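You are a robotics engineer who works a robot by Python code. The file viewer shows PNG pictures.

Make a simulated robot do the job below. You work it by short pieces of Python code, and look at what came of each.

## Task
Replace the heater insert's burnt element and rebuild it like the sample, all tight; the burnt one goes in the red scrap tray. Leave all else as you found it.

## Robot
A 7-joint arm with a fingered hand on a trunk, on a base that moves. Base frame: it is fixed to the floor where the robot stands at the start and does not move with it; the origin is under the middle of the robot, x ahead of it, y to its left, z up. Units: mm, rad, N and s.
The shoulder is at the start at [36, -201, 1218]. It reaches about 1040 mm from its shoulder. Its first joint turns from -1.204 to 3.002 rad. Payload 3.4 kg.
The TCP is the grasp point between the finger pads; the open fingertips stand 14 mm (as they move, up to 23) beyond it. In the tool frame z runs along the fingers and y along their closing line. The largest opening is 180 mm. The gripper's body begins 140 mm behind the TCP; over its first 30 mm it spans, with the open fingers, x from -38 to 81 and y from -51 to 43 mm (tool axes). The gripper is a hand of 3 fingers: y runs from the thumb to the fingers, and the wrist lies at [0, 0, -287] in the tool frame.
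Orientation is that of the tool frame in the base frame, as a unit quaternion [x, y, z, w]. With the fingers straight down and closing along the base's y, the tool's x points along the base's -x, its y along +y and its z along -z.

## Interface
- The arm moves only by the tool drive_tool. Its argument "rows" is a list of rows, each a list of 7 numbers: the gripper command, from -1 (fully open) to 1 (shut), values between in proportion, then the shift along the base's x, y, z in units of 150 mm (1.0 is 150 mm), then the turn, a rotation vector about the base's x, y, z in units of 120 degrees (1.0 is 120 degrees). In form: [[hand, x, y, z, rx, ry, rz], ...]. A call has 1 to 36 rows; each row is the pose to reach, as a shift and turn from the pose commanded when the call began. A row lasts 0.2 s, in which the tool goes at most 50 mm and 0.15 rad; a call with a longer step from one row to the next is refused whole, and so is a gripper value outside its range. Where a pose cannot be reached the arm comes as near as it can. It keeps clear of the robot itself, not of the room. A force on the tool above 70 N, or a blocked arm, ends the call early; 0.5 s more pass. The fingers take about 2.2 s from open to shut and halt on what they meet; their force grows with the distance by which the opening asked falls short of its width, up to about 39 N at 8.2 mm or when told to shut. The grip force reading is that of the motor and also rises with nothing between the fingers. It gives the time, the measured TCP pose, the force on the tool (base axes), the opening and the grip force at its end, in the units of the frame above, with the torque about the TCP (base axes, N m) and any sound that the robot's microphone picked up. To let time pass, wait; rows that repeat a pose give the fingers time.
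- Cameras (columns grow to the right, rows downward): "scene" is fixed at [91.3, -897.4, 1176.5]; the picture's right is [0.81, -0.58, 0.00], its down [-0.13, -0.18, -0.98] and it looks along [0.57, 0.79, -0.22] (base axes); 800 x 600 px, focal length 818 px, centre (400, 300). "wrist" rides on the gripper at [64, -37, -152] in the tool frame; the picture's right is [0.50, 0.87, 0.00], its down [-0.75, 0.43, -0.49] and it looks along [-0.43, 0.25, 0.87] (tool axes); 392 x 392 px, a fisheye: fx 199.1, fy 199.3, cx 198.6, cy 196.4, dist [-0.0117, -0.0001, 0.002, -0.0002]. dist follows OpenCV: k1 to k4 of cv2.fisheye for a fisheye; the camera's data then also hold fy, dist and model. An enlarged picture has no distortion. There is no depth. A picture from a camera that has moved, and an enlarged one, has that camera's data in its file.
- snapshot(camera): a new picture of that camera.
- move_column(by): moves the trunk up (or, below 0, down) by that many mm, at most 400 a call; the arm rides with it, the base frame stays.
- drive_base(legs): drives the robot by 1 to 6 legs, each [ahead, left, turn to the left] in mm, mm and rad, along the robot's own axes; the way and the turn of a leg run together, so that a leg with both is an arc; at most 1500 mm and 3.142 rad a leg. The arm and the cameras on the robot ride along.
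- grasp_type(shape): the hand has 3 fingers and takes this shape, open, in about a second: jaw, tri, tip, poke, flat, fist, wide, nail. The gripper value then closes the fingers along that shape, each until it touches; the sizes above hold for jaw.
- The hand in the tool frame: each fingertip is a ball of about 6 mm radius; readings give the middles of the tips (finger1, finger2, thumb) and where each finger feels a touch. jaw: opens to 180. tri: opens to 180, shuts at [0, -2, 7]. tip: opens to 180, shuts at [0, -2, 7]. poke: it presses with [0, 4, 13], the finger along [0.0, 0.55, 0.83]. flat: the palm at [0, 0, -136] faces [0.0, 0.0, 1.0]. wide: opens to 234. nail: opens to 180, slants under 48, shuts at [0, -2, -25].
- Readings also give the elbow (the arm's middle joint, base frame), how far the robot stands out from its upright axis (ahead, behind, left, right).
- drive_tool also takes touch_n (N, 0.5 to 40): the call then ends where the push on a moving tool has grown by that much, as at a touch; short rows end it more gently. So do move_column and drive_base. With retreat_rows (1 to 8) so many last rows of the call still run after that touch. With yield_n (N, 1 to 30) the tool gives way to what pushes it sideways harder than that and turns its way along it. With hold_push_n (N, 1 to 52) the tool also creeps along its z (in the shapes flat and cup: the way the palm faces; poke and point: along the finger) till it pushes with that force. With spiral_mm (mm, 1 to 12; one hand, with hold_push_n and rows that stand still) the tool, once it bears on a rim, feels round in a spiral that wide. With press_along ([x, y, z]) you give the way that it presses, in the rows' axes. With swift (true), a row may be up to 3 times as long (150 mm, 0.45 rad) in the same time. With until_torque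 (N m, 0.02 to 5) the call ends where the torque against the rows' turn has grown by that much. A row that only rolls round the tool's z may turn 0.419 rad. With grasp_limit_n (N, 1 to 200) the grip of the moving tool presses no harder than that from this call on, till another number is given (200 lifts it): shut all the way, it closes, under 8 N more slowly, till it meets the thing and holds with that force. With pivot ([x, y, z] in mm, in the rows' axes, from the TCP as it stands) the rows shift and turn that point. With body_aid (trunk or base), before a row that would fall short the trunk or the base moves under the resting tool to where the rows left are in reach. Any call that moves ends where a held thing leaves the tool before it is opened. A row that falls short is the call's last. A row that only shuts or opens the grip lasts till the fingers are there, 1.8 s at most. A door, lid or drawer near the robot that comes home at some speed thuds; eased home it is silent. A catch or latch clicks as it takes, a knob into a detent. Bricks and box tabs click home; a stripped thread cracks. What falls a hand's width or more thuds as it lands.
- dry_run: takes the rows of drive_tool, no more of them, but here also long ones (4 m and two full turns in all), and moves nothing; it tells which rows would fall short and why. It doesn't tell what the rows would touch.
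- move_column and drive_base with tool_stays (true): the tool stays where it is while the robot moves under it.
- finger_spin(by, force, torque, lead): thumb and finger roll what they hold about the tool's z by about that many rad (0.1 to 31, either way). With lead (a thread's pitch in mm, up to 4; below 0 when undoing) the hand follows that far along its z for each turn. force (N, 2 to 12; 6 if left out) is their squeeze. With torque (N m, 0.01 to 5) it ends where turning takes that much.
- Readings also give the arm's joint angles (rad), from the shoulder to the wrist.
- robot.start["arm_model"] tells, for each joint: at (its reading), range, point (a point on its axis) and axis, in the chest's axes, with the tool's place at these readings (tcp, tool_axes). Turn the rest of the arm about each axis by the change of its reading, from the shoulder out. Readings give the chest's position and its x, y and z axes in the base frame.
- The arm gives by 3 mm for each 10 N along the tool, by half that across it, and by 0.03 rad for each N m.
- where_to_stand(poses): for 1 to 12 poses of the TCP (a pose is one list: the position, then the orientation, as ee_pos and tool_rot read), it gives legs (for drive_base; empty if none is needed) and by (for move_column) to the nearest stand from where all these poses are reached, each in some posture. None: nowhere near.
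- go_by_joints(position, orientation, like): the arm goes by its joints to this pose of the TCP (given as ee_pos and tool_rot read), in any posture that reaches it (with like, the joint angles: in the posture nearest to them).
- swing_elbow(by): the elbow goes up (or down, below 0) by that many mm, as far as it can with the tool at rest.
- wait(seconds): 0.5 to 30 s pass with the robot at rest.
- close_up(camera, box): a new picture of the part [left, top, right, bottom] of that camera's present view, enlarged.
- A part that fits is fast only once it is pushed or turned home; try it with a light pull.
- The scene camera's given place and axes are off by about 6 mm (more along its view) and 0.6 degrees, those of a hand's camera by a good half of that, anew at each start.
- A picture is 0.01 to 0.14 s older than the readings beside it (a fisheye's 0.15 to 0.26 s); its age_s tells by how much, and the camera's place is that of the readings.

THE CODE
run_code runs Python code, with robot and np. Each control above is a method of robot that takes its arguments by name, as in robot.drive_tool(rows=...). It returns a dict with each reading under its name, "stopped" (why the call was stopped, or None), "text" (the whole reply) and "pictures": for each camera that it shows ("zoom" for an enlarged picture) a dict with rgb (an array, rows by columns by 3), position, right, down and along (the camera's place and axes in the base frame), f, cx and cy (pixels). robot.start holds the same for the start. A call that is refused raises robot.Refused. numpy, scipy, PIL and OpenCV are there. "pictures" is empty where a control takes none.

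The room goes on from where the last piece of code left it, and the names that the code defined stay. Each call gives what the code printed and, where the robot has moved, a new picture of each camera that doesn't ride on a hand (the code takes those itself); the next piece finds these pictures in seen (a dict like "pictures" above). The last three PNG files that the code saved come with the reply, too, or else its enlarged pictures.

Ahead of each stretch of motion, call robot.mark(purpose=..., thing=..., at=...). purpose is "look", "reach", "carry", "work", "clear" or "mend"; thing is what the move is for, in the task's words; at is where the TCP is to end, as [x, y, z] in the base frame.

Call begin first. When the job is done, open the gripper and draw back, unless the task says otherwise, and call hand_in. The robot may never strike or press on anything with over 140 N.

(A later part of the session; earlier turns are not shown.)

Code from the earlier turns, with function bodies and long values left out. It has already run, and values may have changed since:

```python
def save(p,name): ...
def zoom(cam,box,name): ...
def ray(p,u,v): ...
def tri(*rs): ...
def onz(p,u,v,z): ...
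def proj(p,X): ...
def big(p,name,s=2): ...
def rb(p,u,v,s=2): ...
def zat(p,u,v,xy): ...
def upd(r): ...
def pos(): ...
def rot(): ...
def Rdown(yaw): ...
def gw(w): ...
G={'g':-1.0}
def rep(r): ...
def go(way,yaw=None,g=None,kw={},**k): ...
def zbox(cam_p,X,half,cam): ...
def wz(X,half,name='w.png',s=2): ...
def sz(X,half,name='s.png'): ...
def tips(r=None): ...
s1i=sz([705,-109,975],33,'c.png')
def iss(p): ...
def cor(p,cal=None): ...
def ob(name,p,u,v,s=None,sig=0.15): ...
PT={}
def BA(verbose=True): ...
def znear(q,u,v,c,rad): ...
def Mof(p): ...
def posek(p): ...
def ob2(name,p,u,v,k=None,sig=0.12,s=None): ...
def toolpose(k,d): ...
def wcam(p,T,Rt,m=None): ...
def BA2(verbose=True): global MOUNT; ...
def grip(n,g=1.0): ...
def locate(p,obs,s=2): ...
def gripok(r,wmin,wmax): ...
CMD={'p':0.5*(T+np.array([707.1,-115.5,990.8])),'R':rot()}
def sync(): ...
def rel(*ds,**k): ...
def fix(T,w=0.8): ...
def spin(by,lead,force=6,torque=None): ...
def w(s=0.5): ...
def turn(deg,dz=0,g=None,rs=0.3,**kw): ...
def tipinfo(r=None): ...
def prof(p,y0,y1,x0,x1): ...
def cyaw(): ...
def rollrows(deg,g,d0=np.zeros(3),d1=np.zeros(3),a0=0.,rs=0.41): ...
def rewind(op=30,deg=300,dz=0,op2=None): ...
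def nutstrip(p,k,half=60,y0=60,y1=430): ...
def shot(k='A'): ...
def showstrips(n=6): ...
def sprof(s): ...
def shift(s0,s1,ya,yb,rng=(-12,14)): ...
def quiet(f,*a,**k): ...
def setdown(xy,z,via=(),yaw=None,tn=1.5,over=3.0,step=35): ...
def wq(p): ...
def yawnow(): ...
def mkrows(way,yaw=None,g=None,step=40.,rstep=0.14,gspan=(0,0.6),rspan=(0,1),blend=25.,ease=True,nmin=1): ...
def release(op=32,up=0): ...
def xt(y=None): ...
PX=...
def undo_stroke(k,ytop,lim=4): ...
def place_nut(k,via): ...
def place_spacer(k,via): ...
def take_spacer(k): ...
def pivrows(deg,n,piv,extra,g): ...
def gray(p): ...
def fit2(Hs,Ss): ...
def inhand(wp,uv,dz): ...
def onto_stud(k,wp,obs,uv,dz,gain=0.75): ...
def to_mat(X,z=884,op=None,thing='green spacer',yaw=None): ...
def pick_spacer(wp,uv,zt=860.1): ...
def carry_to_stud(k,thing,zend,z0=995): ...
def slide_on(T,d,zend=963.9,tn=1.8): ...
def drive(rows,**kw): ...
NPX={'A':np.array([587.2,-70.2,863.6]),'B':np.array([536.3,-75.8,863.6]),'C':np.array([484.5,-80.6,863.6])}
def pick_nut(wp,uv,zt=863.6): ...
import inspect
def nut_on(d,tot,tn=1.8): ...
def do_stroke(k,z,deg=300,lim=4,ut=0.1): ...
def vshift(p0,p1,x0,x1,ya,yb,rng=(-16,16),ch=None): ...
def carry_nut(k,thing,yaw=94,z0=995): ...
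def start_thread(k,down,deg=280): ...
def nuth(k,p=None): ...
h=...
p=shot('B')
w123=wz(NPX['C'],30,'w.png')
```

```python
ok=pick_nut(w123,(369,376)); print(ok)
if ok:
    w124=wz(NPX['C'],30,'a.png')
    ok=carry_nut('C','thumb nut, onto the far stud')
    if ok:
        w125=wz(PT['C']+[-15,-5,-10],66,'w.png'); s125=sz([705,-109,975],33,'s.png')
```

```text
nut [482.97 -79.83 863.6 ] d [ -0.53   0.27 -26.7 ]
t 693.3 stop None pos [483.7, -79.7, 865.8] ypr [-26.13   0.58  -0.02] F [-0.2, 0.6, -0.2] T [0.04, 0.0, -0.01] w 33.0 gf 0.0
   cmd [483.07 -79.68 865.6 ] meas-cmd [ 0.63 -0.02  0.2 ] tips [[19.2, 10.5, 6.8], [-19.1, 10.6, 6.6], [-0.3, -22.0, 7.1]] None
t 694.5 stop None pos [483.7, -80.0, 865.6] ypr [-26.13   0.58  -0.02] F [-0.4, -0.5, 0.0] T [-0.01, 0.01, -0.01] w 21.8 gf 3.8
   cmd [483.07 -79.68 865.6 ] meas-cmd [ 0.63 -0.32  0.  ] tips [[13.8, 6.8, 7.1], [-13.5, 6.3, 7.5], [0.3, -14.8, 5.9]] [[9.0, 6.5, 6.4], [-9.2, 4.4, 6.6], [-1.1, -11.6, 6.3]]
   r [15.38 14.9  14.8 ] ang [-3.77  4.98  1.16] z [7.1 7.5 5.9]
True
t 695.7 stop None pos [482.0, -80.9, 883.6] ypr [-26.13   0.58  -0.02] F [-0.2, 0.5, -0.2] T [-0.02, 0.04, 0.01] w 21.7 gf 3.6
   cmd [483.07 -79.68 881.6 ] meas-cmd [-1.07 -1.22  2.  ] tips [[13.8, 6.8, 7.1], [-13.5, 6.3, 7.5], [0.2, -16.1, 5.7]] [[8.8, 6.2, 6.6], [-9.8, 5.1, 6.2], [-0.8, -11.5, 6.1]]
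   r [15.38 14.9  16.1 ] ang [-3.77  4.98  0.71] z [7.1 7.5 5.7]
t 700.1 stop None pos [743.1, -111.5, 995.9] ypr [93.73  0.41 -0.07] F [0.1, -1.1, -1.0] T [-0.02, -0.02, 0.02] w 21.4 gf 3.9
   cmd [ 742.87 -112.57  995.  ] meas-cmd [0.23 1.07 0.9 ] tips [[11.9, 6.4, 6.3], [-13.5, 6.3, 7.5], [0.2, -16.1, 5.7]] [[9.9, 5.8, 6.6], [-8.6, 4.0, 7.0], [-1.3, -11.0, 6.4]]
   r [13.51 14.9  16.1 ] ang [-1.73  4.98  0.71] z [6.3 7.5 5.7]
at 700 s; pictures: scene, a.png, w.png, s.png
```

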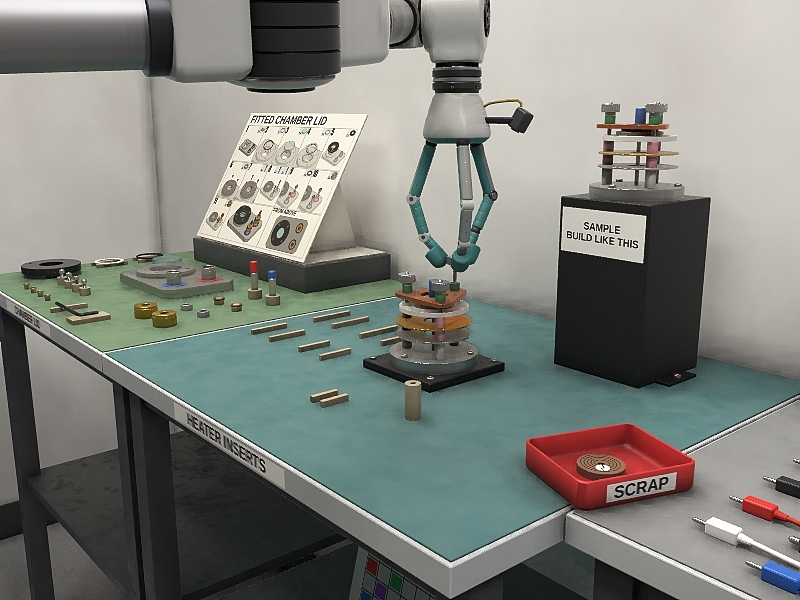

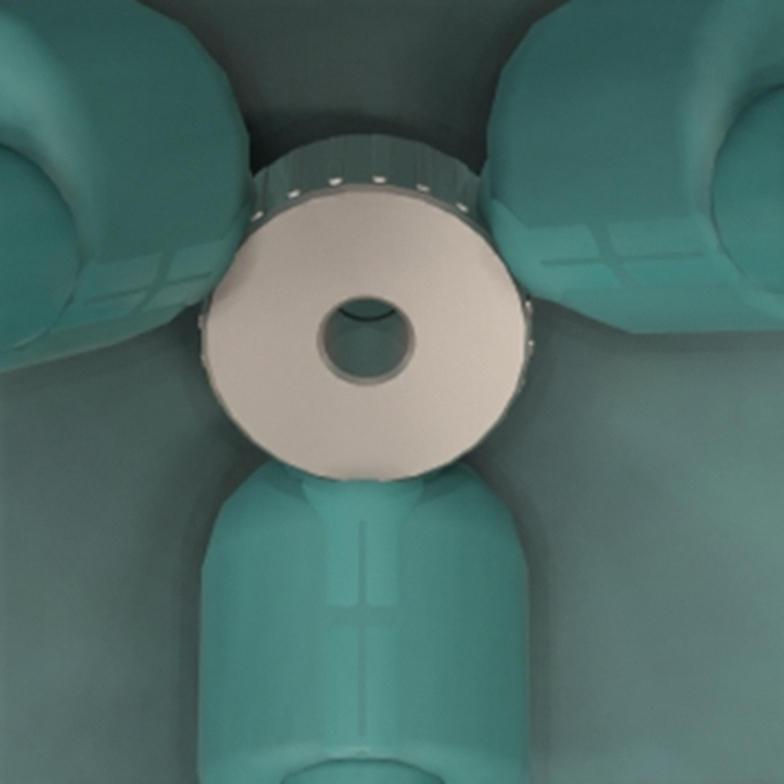

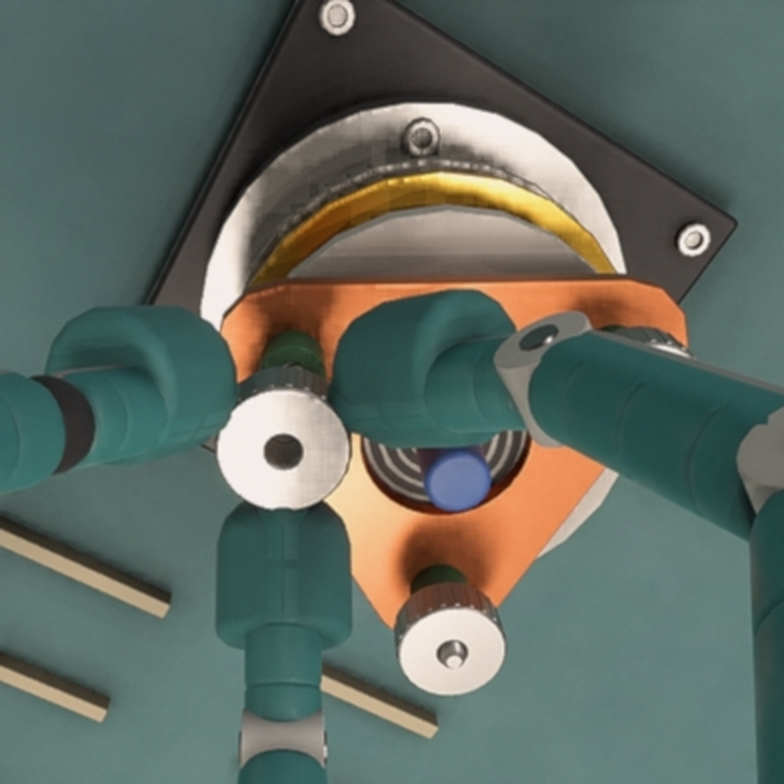

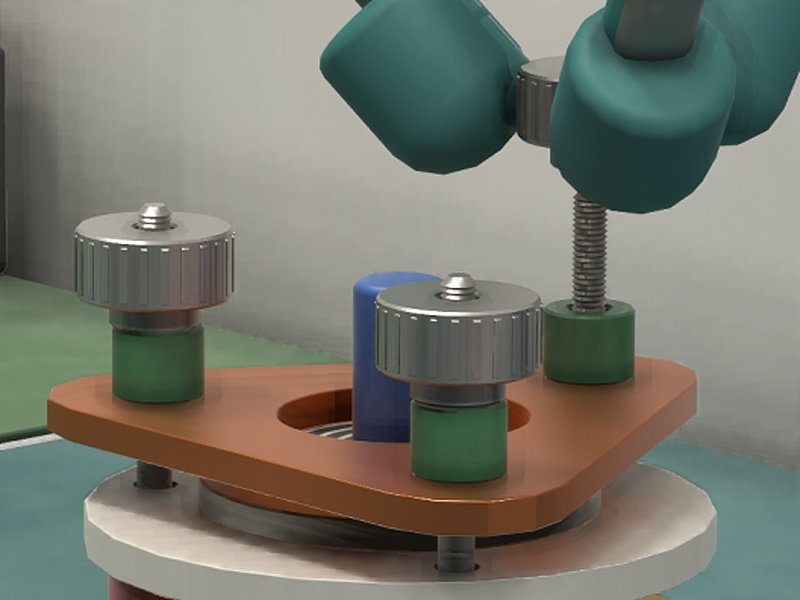

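```python
T,d=onto_stud('C',w125,{'A':(453,661),'s2':(692,240),'s3':(338,16)},(283,452),1.9,gain=1)
print('scene right comp of need',d@np.array([0.81,-0.58]))
```

```text
true tcp [ 745.03 -111.5   996.17] d [ 1.93 -0.    0.27  0.07  0.03  0.18] cost 11.4
part [ 745.29 -111.77  994.27] needs [-2.03 -0.4 ]
scene right comp of need -1.4108822043529108
at 700 s; pictures: none, as the robot has not moved
```

```python
g=G['g']
r=drive([[g,-1.15/150,-0.15/150,-z/150,0,0,0] for z in [0.6,1.8,3.2,4.7,6.5,8.5,11,13.5,15.5,17.2,18.6]],touch_n=2.5); tipinfo()
w126=wz(PT['C']+[0,0,0],36,'w.png'); s126=sz([705,-109,975],33,'s.png')
```

```text
t 703.0 stop stopped in row 11: the force on the tool changed by as much as was asked; the commanded pose now lies on the row's line, as far along as the tool got pos [741.0, -113.3, 977.7] ypr [93.73  0.41 -0.07] F [1.6, 0.9, -0.4] T [0.02, 0.01, -0.01] w 21.3 gf 4.6
   cmd [ 741.72 -112.72  977.7 ] meas-cmd [-0.72 -0.58  0.  ] tips [[12.5, 7.0, 7.2], [-13.5, 6.3, 7.5], [0.5, -15.7, 7.2]] [[9.3, 4.8, 7.2], [-9.2, 4.3, 7.9], [-1.8, -12.7, 7.4]]
   r [14.33 14.9  15.71] ang [-0.75  4.98  1.82] z [7.2 7.5 7.2]
at 703 s; pictures: scene, w.png, s.png
```

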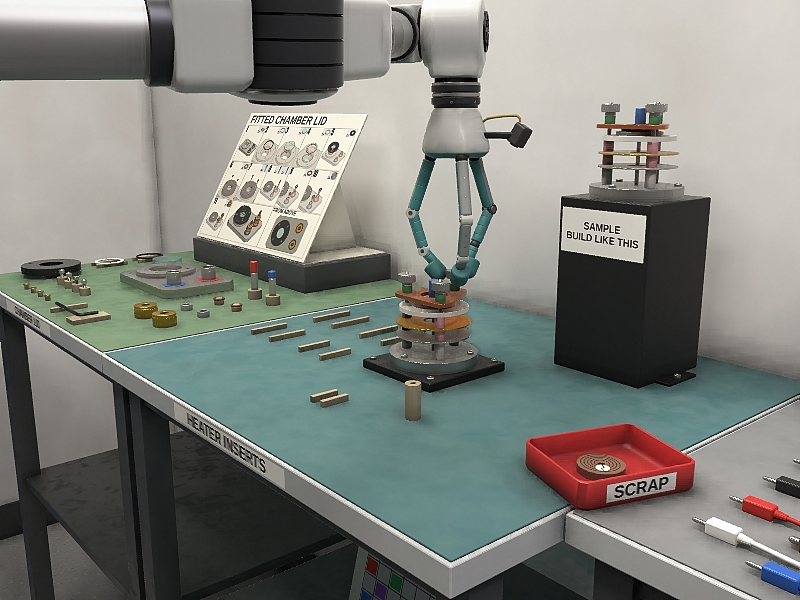

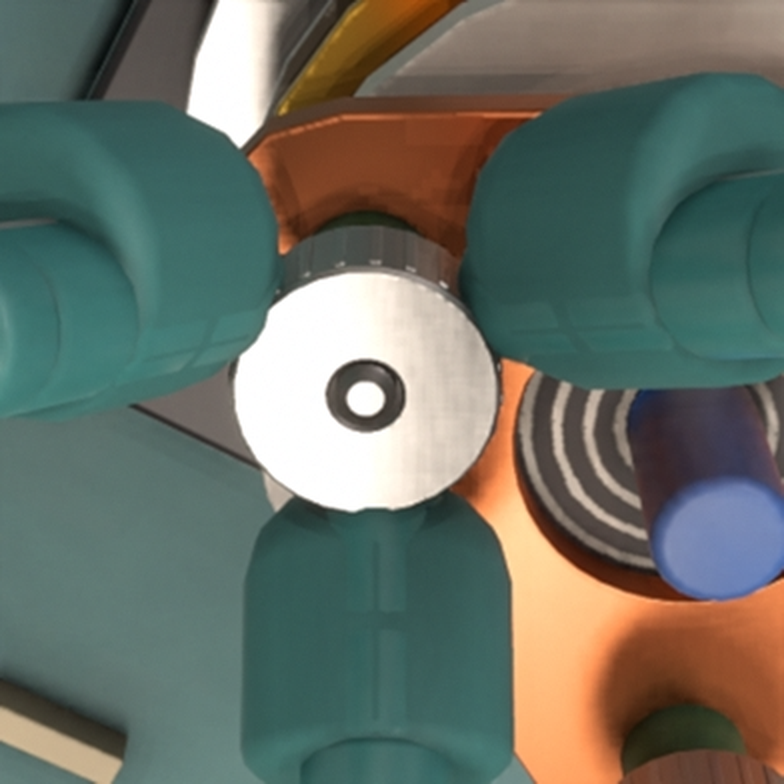

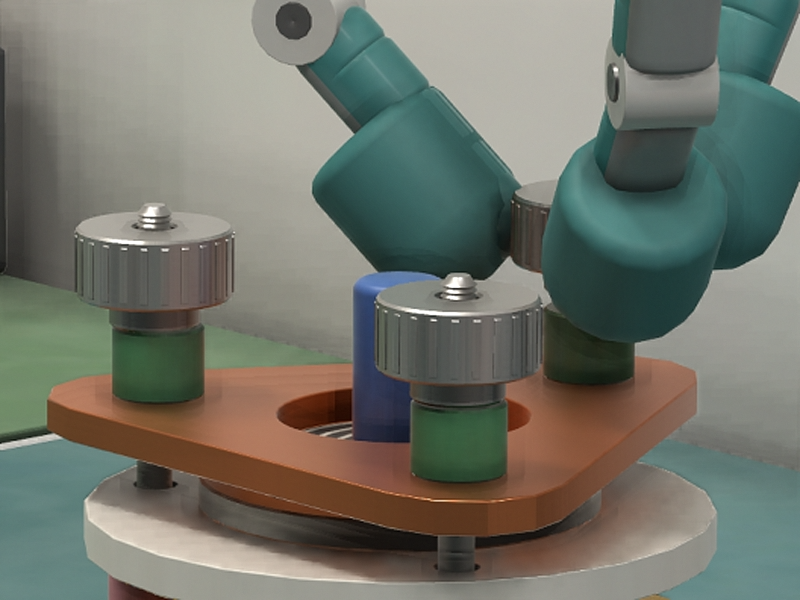

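```python
robot.mark(purpose='work',thing='thumb nut on the far stud, run it down',at=[743,-112,975])
CMD['p'][2]-=0.0
r=start_thread('C',0.3)
p=shot('C'); save(p,'s.png'); print(nuth('C',p))
```

```text
t 706.3 stop None pos [742.6, -114.0, 976.6] ypr [173.93   0.23   0.1 ] F [-1.0, -2.2, 0.5] T [-0.04, -0.01, 0.03] w 20.0 gf 3.9
   cmd [ 743.17 -111.97  976.3 ] meas-cmd [-0.57 -2.03  0.3 ] tips [[13.5, 7.9, 7.2], [-13.5, 6.3, 7.5], [0.0, -15.0, 5.9]] [[9.3, 4.0, 6.6], [-9.8, 4.9, 6.6], [-0.2, -10.8, 6.3]]
   r [15.64 14.9  15.  ] ang [0.34 4.98 0.  ] z [7.2 7.5 5.9]
(0.9, 2.63)
at 706 s; pictures: scene, s.png
```

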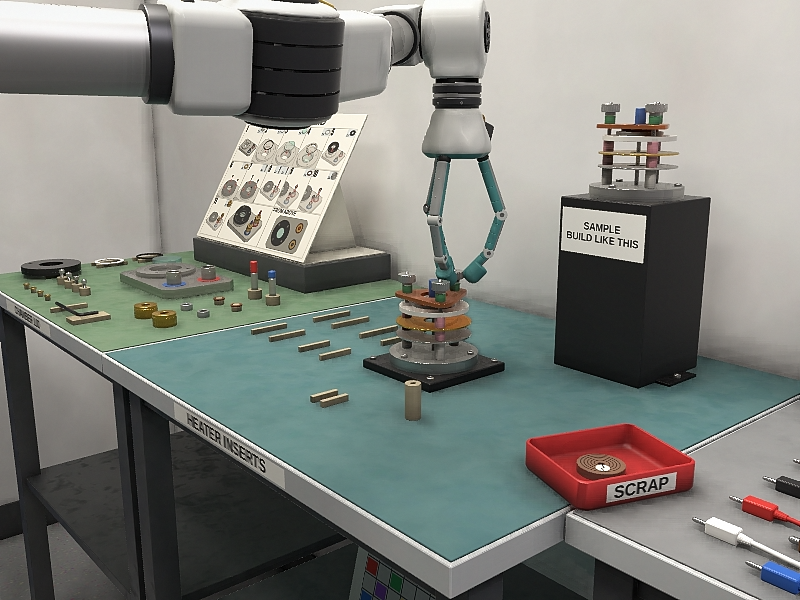

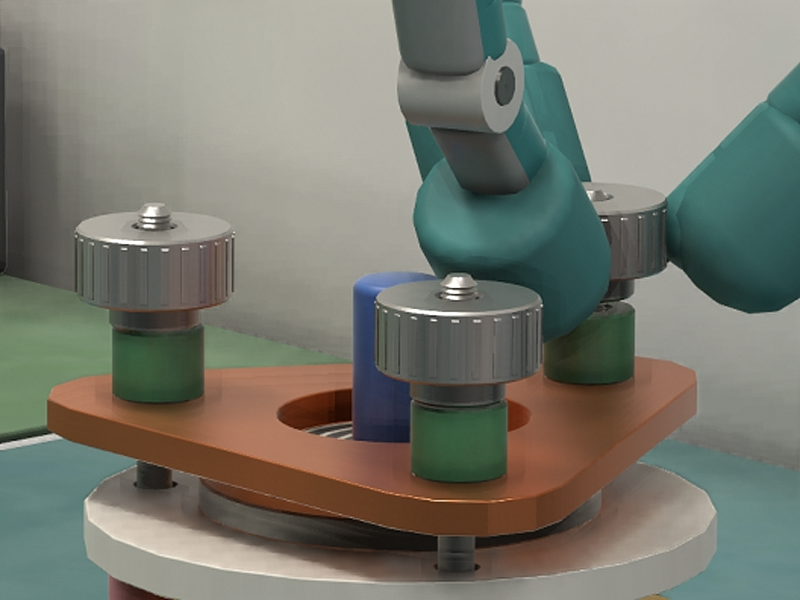

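```python
h=2.63
for i in range(3):
    z=974.3+h
    r=quiet(rewind,30,-300,dz=z-CMD['p'][2])
    r=do_stroke('C',z-0.65)
    c,h1=nuth('C'); print('h',c,h1)
    if r['stopped'] or not (0.4<h-h1<0.9): break
    h=h1
p=shot('C'); save(p,'s.png'); print([nuth(k,p) for k in 'ABC'])
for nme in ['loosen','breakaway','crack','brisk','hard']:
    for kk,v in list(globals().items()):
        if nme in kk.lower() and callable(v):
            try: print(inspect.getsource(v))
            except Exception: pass
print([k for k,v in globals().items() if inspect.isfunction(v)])
```

```text
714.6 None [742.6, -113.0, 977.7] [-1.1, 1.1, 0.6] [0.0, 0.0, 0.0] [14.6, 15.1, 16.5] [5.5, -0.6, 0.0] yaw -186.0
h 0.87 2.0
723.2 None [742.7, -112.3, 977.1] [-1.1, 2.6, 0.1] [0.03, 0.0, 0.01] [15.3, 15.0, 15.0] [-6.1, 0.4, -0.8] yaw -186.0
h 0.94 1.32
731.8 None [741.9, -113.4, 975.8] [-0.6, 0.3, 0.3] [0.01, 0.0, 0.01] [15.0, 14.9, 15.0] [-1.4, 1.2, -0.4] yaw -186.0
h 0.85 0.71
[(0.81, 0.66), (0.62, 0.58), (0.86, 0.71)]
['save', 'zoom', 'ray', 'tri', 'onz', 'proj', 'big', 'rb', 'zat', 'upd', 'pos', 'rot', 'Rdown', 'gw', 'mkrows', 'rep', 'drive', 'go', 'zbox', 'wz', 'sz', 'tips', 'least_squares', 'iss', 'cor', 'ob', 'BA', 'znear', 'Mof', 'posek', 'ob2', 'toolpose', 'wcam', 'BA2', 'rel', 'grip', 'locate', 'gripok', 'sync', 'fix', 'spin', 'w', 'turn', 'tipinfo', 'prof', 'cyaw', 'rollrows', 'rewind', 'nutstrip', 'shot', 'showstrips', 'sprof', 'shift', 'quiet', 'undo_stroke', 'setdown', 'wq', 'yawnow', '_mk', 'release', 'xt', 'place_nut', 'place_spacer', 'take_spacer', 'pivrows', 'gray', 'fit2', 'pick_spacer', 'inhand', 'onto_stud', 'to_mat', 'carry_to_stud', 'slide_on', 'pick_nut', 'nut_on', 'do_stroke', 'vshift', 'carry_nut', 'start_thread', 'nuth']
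at 732 s; pictures: scene, s.png
```

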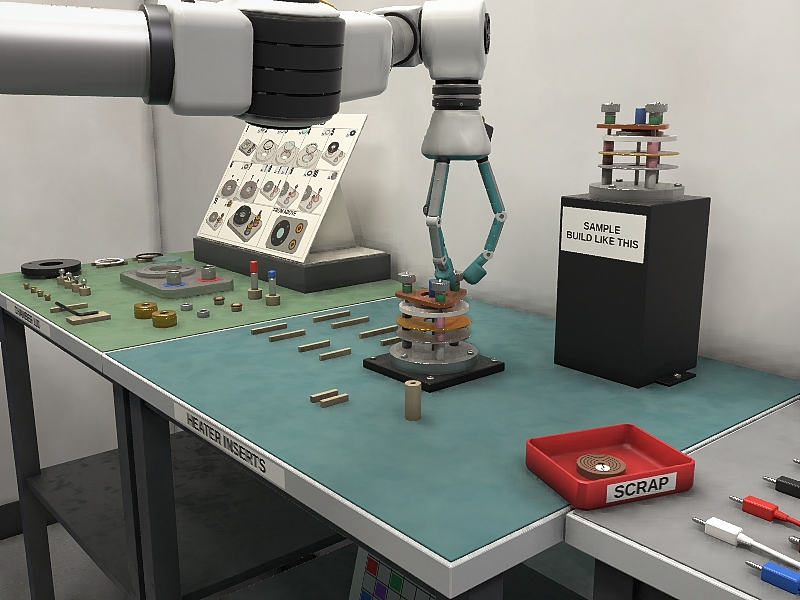

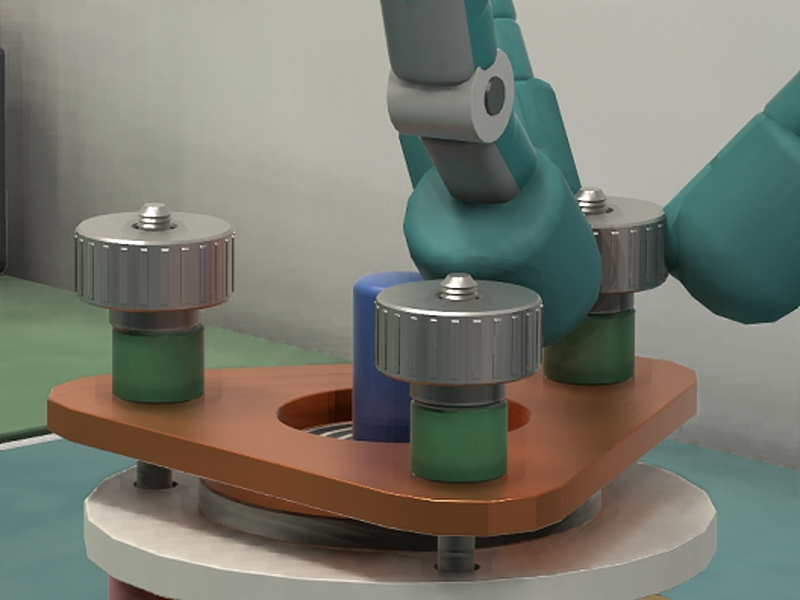

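```python
pa=robot.close_up(camera='scene',box=[566,92,700,203])['pictures']['zoom']; save(pa,'a.png')
pb=robot.close_up(camera='scene',box=[356,262,516,392])['pictures']['zoom']; save(pb,'s.png')
```

```text
at 732 s; pictures: a.png, s.png
```

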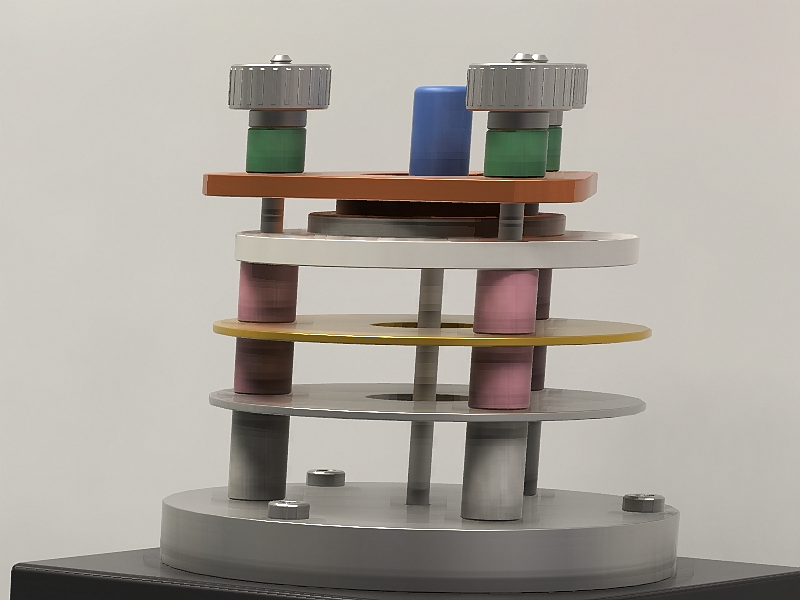

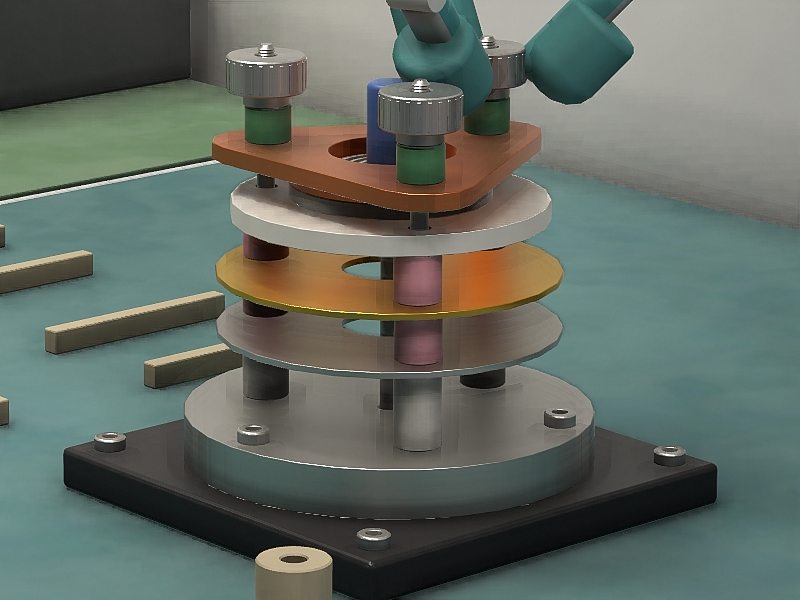

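```python
robot.mark(purpose='work',thing='thumb nut on the far stud, tighten',at=[743,-112,974.5])
r=quiet(rewind,30,-300,dz=974.6-CMD['p'][2])
r=do_stroke('C',974.0,lim=7,ut=0.13)
p=shot('C'); save(p,'s.png'); print([nuth(k,p) for k in 'ABC'], r['text'][:300])
```

```text
740.4 None [744.2, -112.5, 975.4] [0.3, 1.2, 1.0] [0.0, -0.01, 0.07] [14.9, 14.3, 14.7] [-1.2, -0.1, -0.4] yaw -186.0
[(0.82, 0.67), (0.61, 0.58), (0.93, 0.04)] t: 740.4
ee_pos: [744.2, -112.5, 975.4]
tool_rot: [0.999, -0.054, 0.002, -0.001]
force: [0.3, 1.2, 1.0]
wrist_torque: [0.0, -0.01, 0.07]
width: 18.7
gripper_force: 5.0
shape: tip
fingertips: [[13.1, 7.2, 6.2], [-12.4, 7.2, 5.8], [-0.1, -14.7, 7.1]]
touch: [[7.8, 6.8, 5.8], [-8.5, 4.7, 7.6], [-1.3, -
at 740 s; pictures: scene, s.png
```

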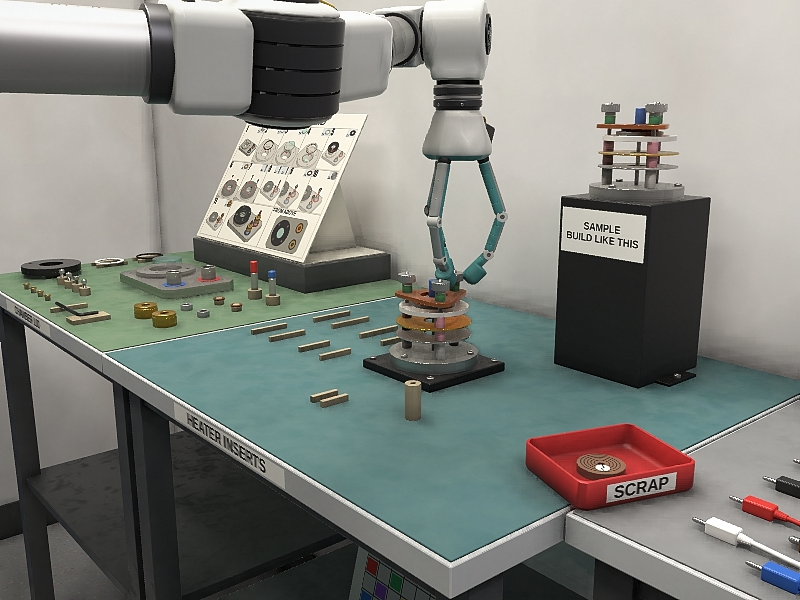

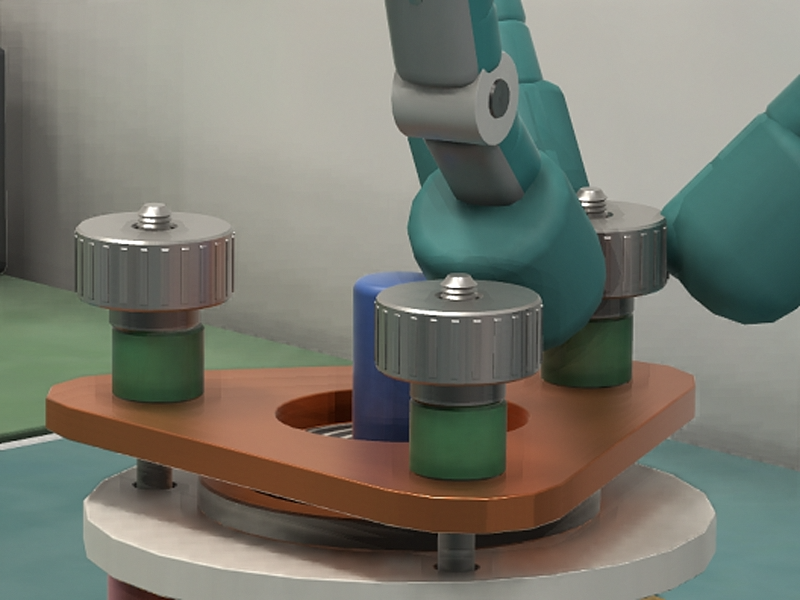

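```python
def hop(k,thing,yaw=114,z=974.6,op=32,zt=1001):
    p=CMD['p'].copy(); P=np.array([PT[k][0]-0.1,PT[k][1]+0.2,z])
    robot.mark(purpose='reach',thing=thing,at=P.tolist())
    up=np.array([p[0],p[1],zt]); ov=np.array([P[0],P[1],zt]); u=ov-up
    pts=[p+[0,0,3],p+[0,0,10],p+[0,0,18],up+0.03*u+[0,0,-1.5],up+0.15*u+[0,0,1],up+0.35*u+[0,0,2],up+0.55*u+[0,0,2],up+0.75*u+[0,0,2],up+0.91*u+[0,0,1],ov+[0,0,-1.5],P+[0,0,19],P+[0,0,13],P+[0,0,7.5],P+[0,0,3],P]
    dy=yaw-yawnow(); n=len(pts)
    wts=np.array([0.6]+[1]*(n-4)+[0.8,0.45,0.0]); s=np.cumsum(wts)/wts.sum()
    assert abs(np.radians(dy))*np.diff(np.r_[0,s]).max()<0.418
    g=gw(op)
    rows=[[g,0,0,0,0,0,0]]+[[g,*((q-p)/150),0,0,dy*si/120] for q,si in zip(pts,s)]
    return drive(rows)
n=15; wts=np.array([0.6]+[1]*(n-4)+[0.8,0.45,0.0]); print(np.radians(300)/wts.sum())
r=hop('B','thumb nut on the near right stud')
p=shot('B'); save(p,'s.png'); w127=wz(PT['B'],40,'w.png')
```

```text
0.4074698642788318
Traceback (most recent call last):
  File "code217", line 13, in <module>
    r=hop('B','thumb nut on the near right stud')
  File "code217", line 11, in hop
    return drive(rows)
  File "code185", line 6, in drive
    r=upd(robot.drive_tool(rows=rows,**kw)); G['g']=rows[-1][0]; rep(r)
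          ~~~~~~~~~~~~~~~~^^^^^^^^^^^^^^^^
Refused: row 2 steps farther than a row can; nothing moved
at 740 s; pictures: scene
```

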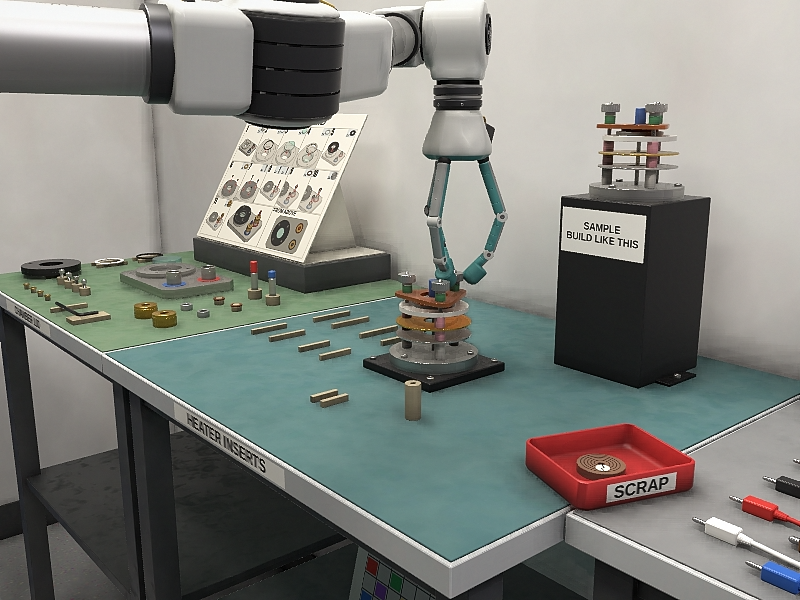

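```python
def hop(k,thing,yaw=114,z=974.6,op=32,zt=1001,off=(0,0)):
    p=CMD['p'].copy(); P=np.array([PT[k][0]-0.1+off[0],PT[k][1]+0.2+off[1],z])
    robot.mark(purpose='reach',thing=thing,at=P.tolist())
    up=np.array([p[0],p[1],zt]); ov=np.array([P[0],P[1],zt]); u=ov-up
    pts=[p+[0,0,3],p+[0,0,10],p+[0,0,18],up+0.03*u+[0,0,-1.5],up+0.15*u+[0,0,1],up+0.35*u+[0,0,2],up+0.55*u+[0,0,2],up+0.75*u+[0,0,2],up+0.91*u+[0,0,1],ov+[0,0,-1.5],P+[0,0,19],P+[0,0,13],P+[0,0,7.5],P+[0,0,3],P]
    dy=yaw-yawnow(); n=len(pts)
    wts=np.array([1]*(n-1)+[0.5]); s=np.cumsum(wts)/wts.sum()
    mx=np.degrees(0.147)*wts.sum(); d2=np.clip(dy,-mx,mx); d1=dy-d2
    g=gw(op); rows=[[g,0,0,0,0,0,0]]
    if abs(d1)>0.1: rows+=rollrows(d1,g)
    rows+=[[g,*((q-p)/150),0,0,(d1+d2*si)/120] for q,si in zip(pts,s)]
    return drive(rows)
r=hop('B','thumb nut on the near right stud')
p=shot('B'); save(p,'s.png'); w127=wz(PT['B'],40,'w.png')
```

```text
t 747.1 stop None pos [691.7, -148.6, 977.0] ypr [113.83   0.09   0.35] F [0.3, -0.2, 0.4] T [0.0, 0.03, 0.02] w 31.8 gf 0.1
   cmd [ 691.98 -147.19  974.6 ] meas-cmd [-0.28 -1.41  2.4 ] tips [[19.1, 11.4, 6.7], [-19.0, 11.4, 7.4], [-0.6, -22.3, 6.9]] None
at 747 s; pictures: scene, s.png, w.png
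```

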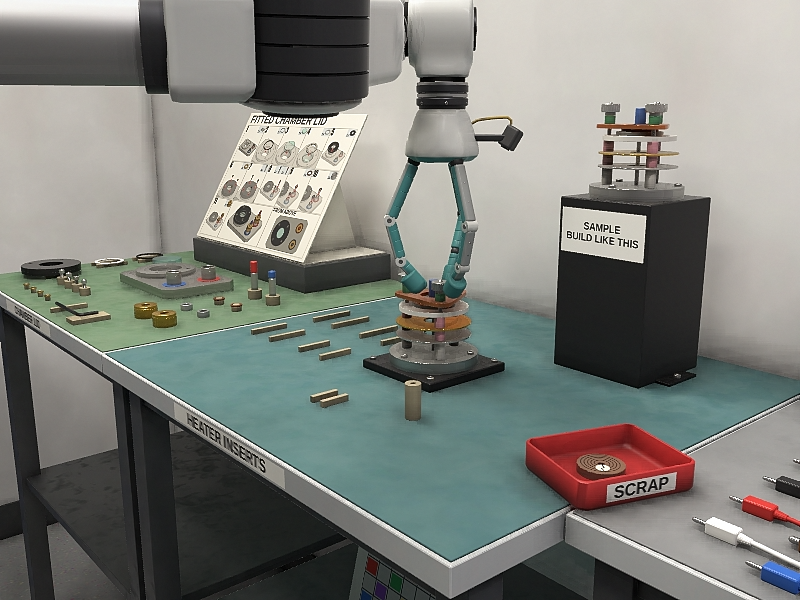

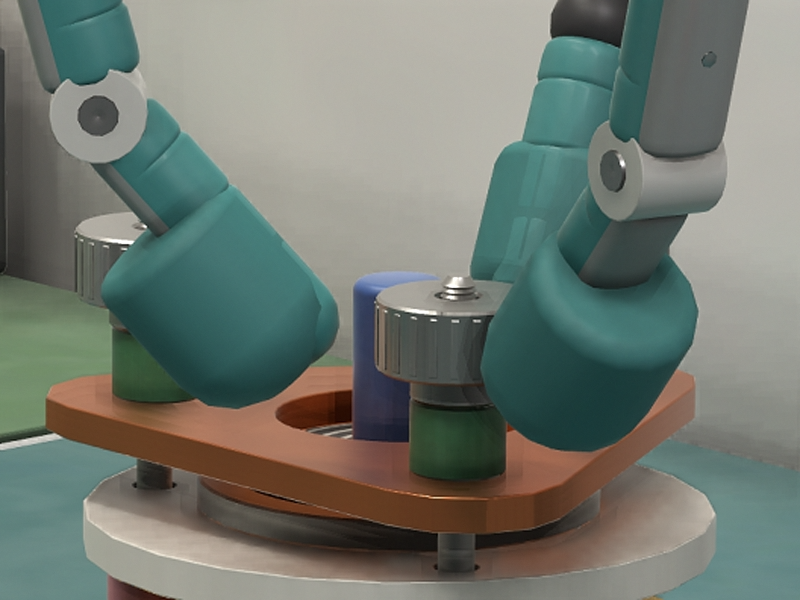

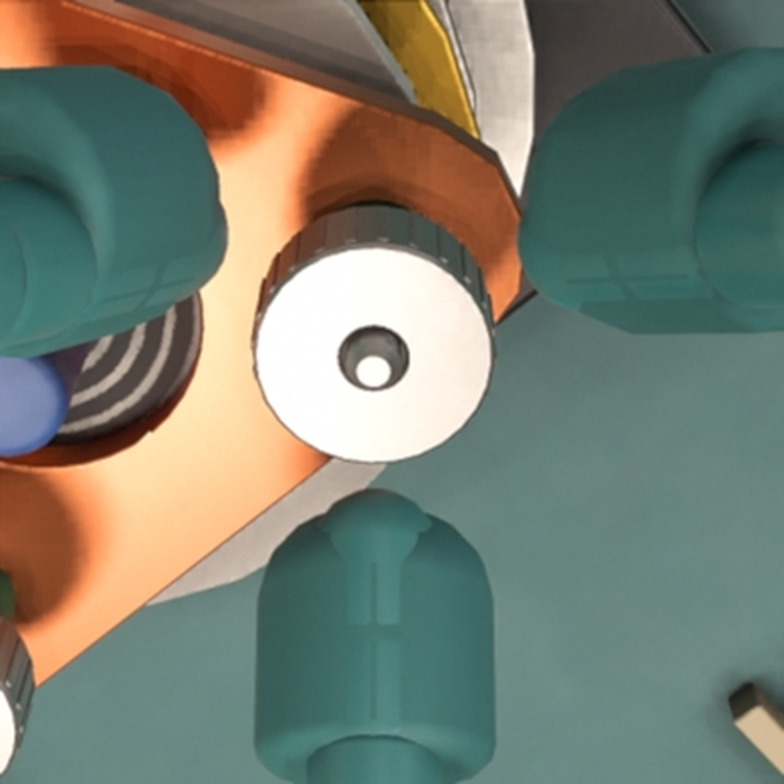

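```python
robot.mark(purpose='work',thing='thumb nut on the near right stud, tighten',at=[692,-147,974.5])
r=do_stroke('B',973.8,deg=270,lim=7,ut=0.15)
p=shot('B'); save(p,'s.png'); print([nuth(k,p) for k in 'ABC'], r['gripper_force'])
```

```text
751.1 None [690.0, -148.1, 973.0] [-2.6, 0.0, 0.8] [-0.04, 0.02, 0.03] [15.2, 13.4, 15.2] [0.8, 5.3, 1.5] yaw -156.0
[(0.68, 0.62), (0.29, 3.76), (0.35, -1.12)] 7.1
at 751 s; pictures: scene, s.png
```

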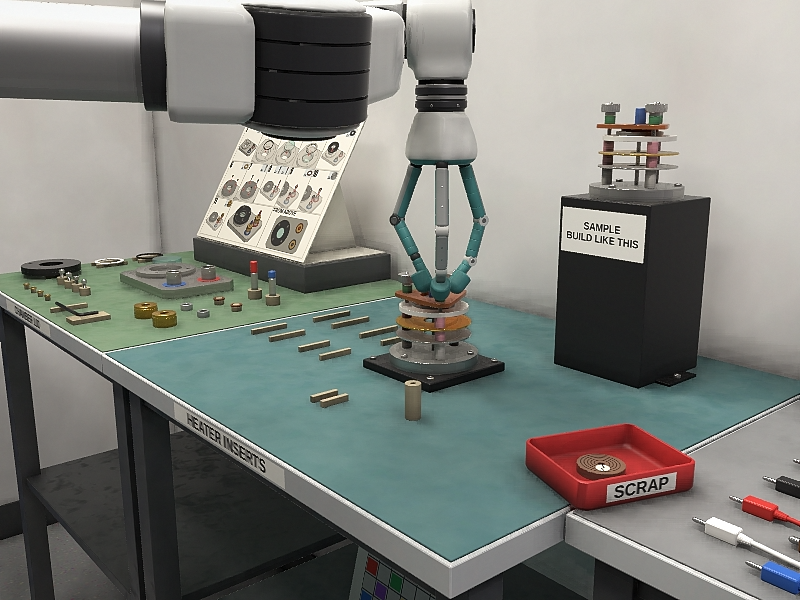

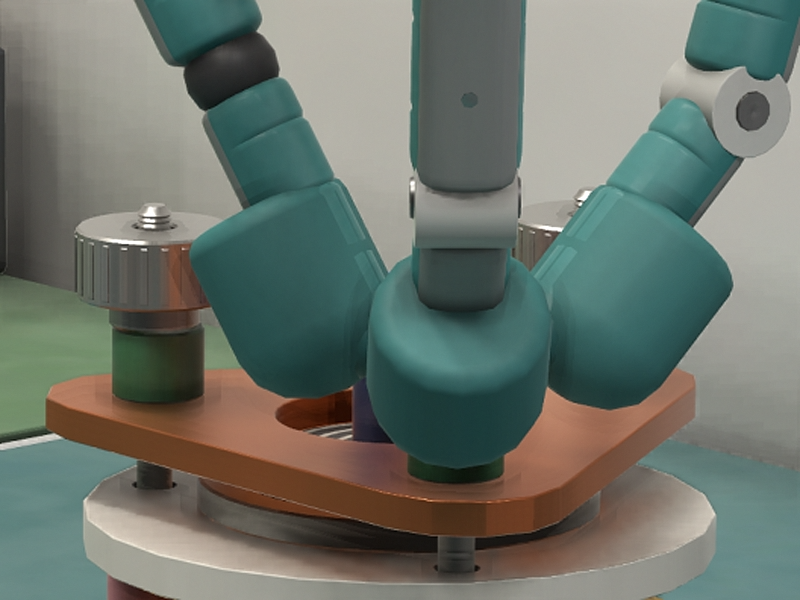

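```python
r=hop('A','thumb nut on the near left stud')
p=shot('A'); save(p,'s.png'); print([nuth(k,p) for k in 'BC'])
def plate(p): print('plate L',vshift(s1i,p,60,100,425,460),'F',vshift(s1i,p,440,480,490,545),'R',vshift(s1i,p,620,670,395,470),'ring',vshift(s1i,p,300,400,540,600),vshift(s1i,p,640,700,500,590))
plate(p)
```

```text
t 757.2 stop None pos [686.8, -87.0, 975.4] ypr [113.99   0.16   0.03] F [0.2, -0.7, -0.1] T [-0.01, -0.03, -0.03] w 32.6 gf 0.1
   cmd [687.07 -85.24 974.6 ] meas-cmd [-0.27 -1.76  0.8 ] tips [[18.9, 11.6, 6.8], [-18.5, 11.0, 7.0], [0.8, -21.6, 6.4]] None
[(0.96, 0.09), (0.99, 0.03)]
plate L (np.float64(0.95), np.float64(3.6)) F (np.float64(0.94), np.float64(0.4)) R (np.float64(0.9), np.float64(-0.5)) ring (np.float64(0.97), np.float64(1.7)) (np.float64(0.96), np.float64(0.3))
at 757 s; pictures: scene, s.png
```

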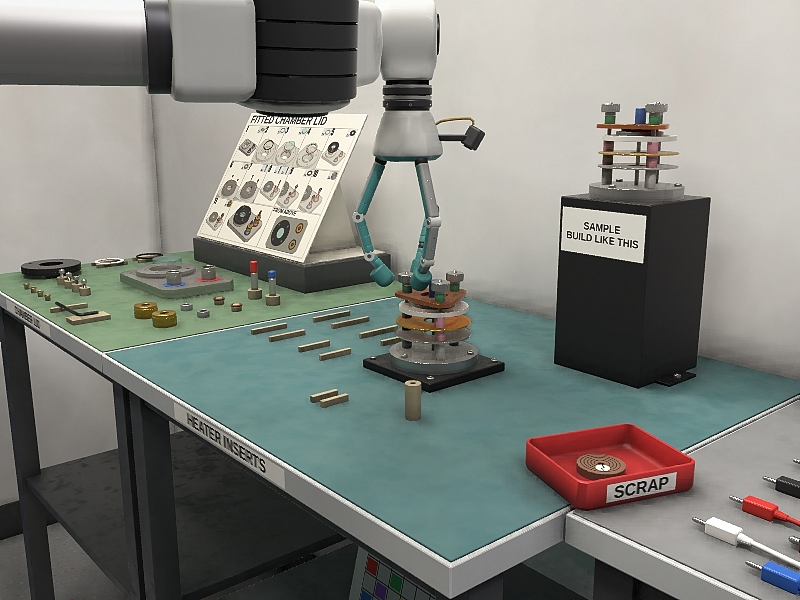

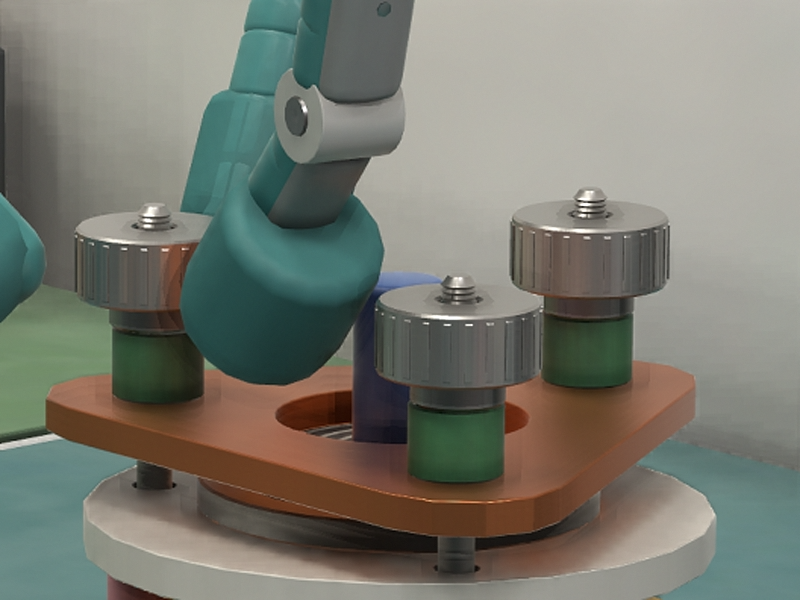

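```python
robot.mark(purpose='work',thing='thumb nut on the near left stud, tighten',at=[687,-85,974.5])
r=do_stroke('A',974.0,deg=300,lim=7,ut=0.15)
p=shot('A'); save(p,'s.png'); print([nuth(k,p) for k in 'ABC'], r['gripper_force']); plate(p)
```

```text
761.5 None [686.9, -84.4, 974.4] [1.0, 0.6, -0.4] [0.03, -0.02, 0.06] [14.3, 16.1, 15.1] [0.1, 1.0, -1.1] yaw -186.0
[(0.97, 0.04), (0.96, 0.09), (0.98, 0.03)] 6.9
plate L (np.float64(0.99), np.float64(0.6)) F (np.float64(0.91), np.float64(0.75)) R (np.float64(0.9), np.float64(0.25)) ring (np.float64(0.97), np.float64(1.4)) (np.float64(0.95), np.float64(1.3))
at 761 s; pictures: scene, s.png
```

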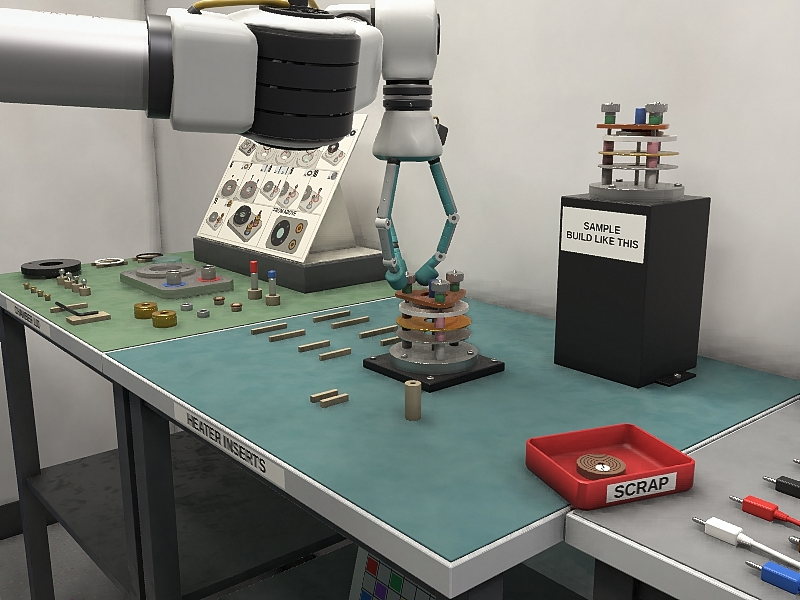

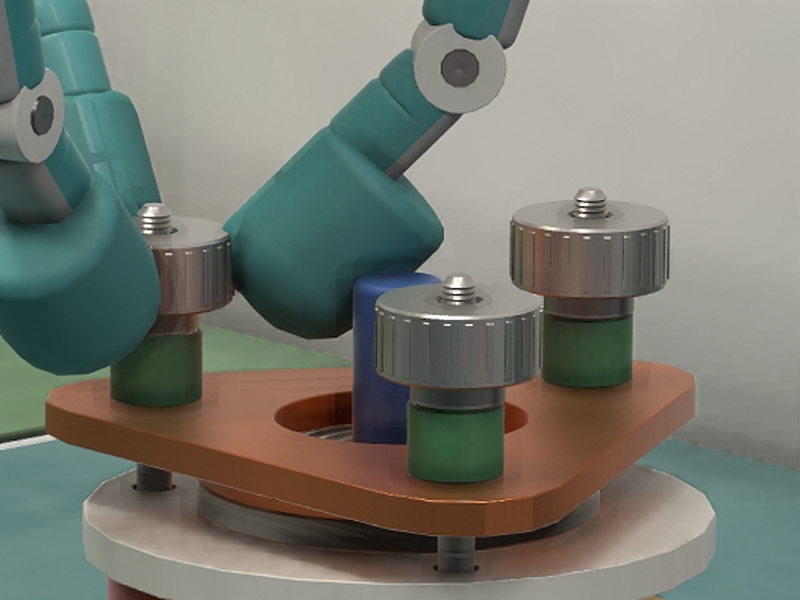

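```python
r=quiet(rewind,30,-180)
r=quiet(drive,[[gw(18),0,0,0,0,0,0]],grasp_limit_n=7)
r=turn(-90,dz=-0.2,rs=0.2,until_torque=0.15); tipinfo(); print(yawnow())
p=shot('A'); save(p,'s.png'); print([nuth(k,p) for k in 'ABC'], r['gripper_force']); plate(p)
```

```text
t 767.9 stop None pos [686.3, -85.5, 974.8] ypr [-96.     0.32  -0.02] F [0.5, -1.2, 0.2] T [-0.01, -0.01, 0.04] w 19.3 gf 6.1
   cmd [687.07 -85.24 973.8 ] meas-cmd [-0.77 -0.26  1.  ] tips [[14.3, 6.8, 7.5], [-12.2, 7.7, 7.0], [-0.2, -13.6, 6.2]] [[9.7, 5.0, 6.4], [-8.7, 5.6, 7.1], [1.3, -9.7, 6.1]]
   r [15.83 14.43 13.6 ] ang [-4.57 -2.26 -0.84] z [7.5 7.  6.2]
-96.00000000000001
[(0.9, -0.04), (0.96, 0.09), (0.98, 0.03)] 6.1
plate L (np.float64(0.99), np.float64(0.5)) F (np.float64(0.9), np.float64(0.75)) R (np.float64(0.92), np.float64(-0.25)) ring (np.float64(0.97), np.float64(1.4)) (np.float64(0.96), np.float64(1.3))
at 768 s; pictures: scene, s.png
```

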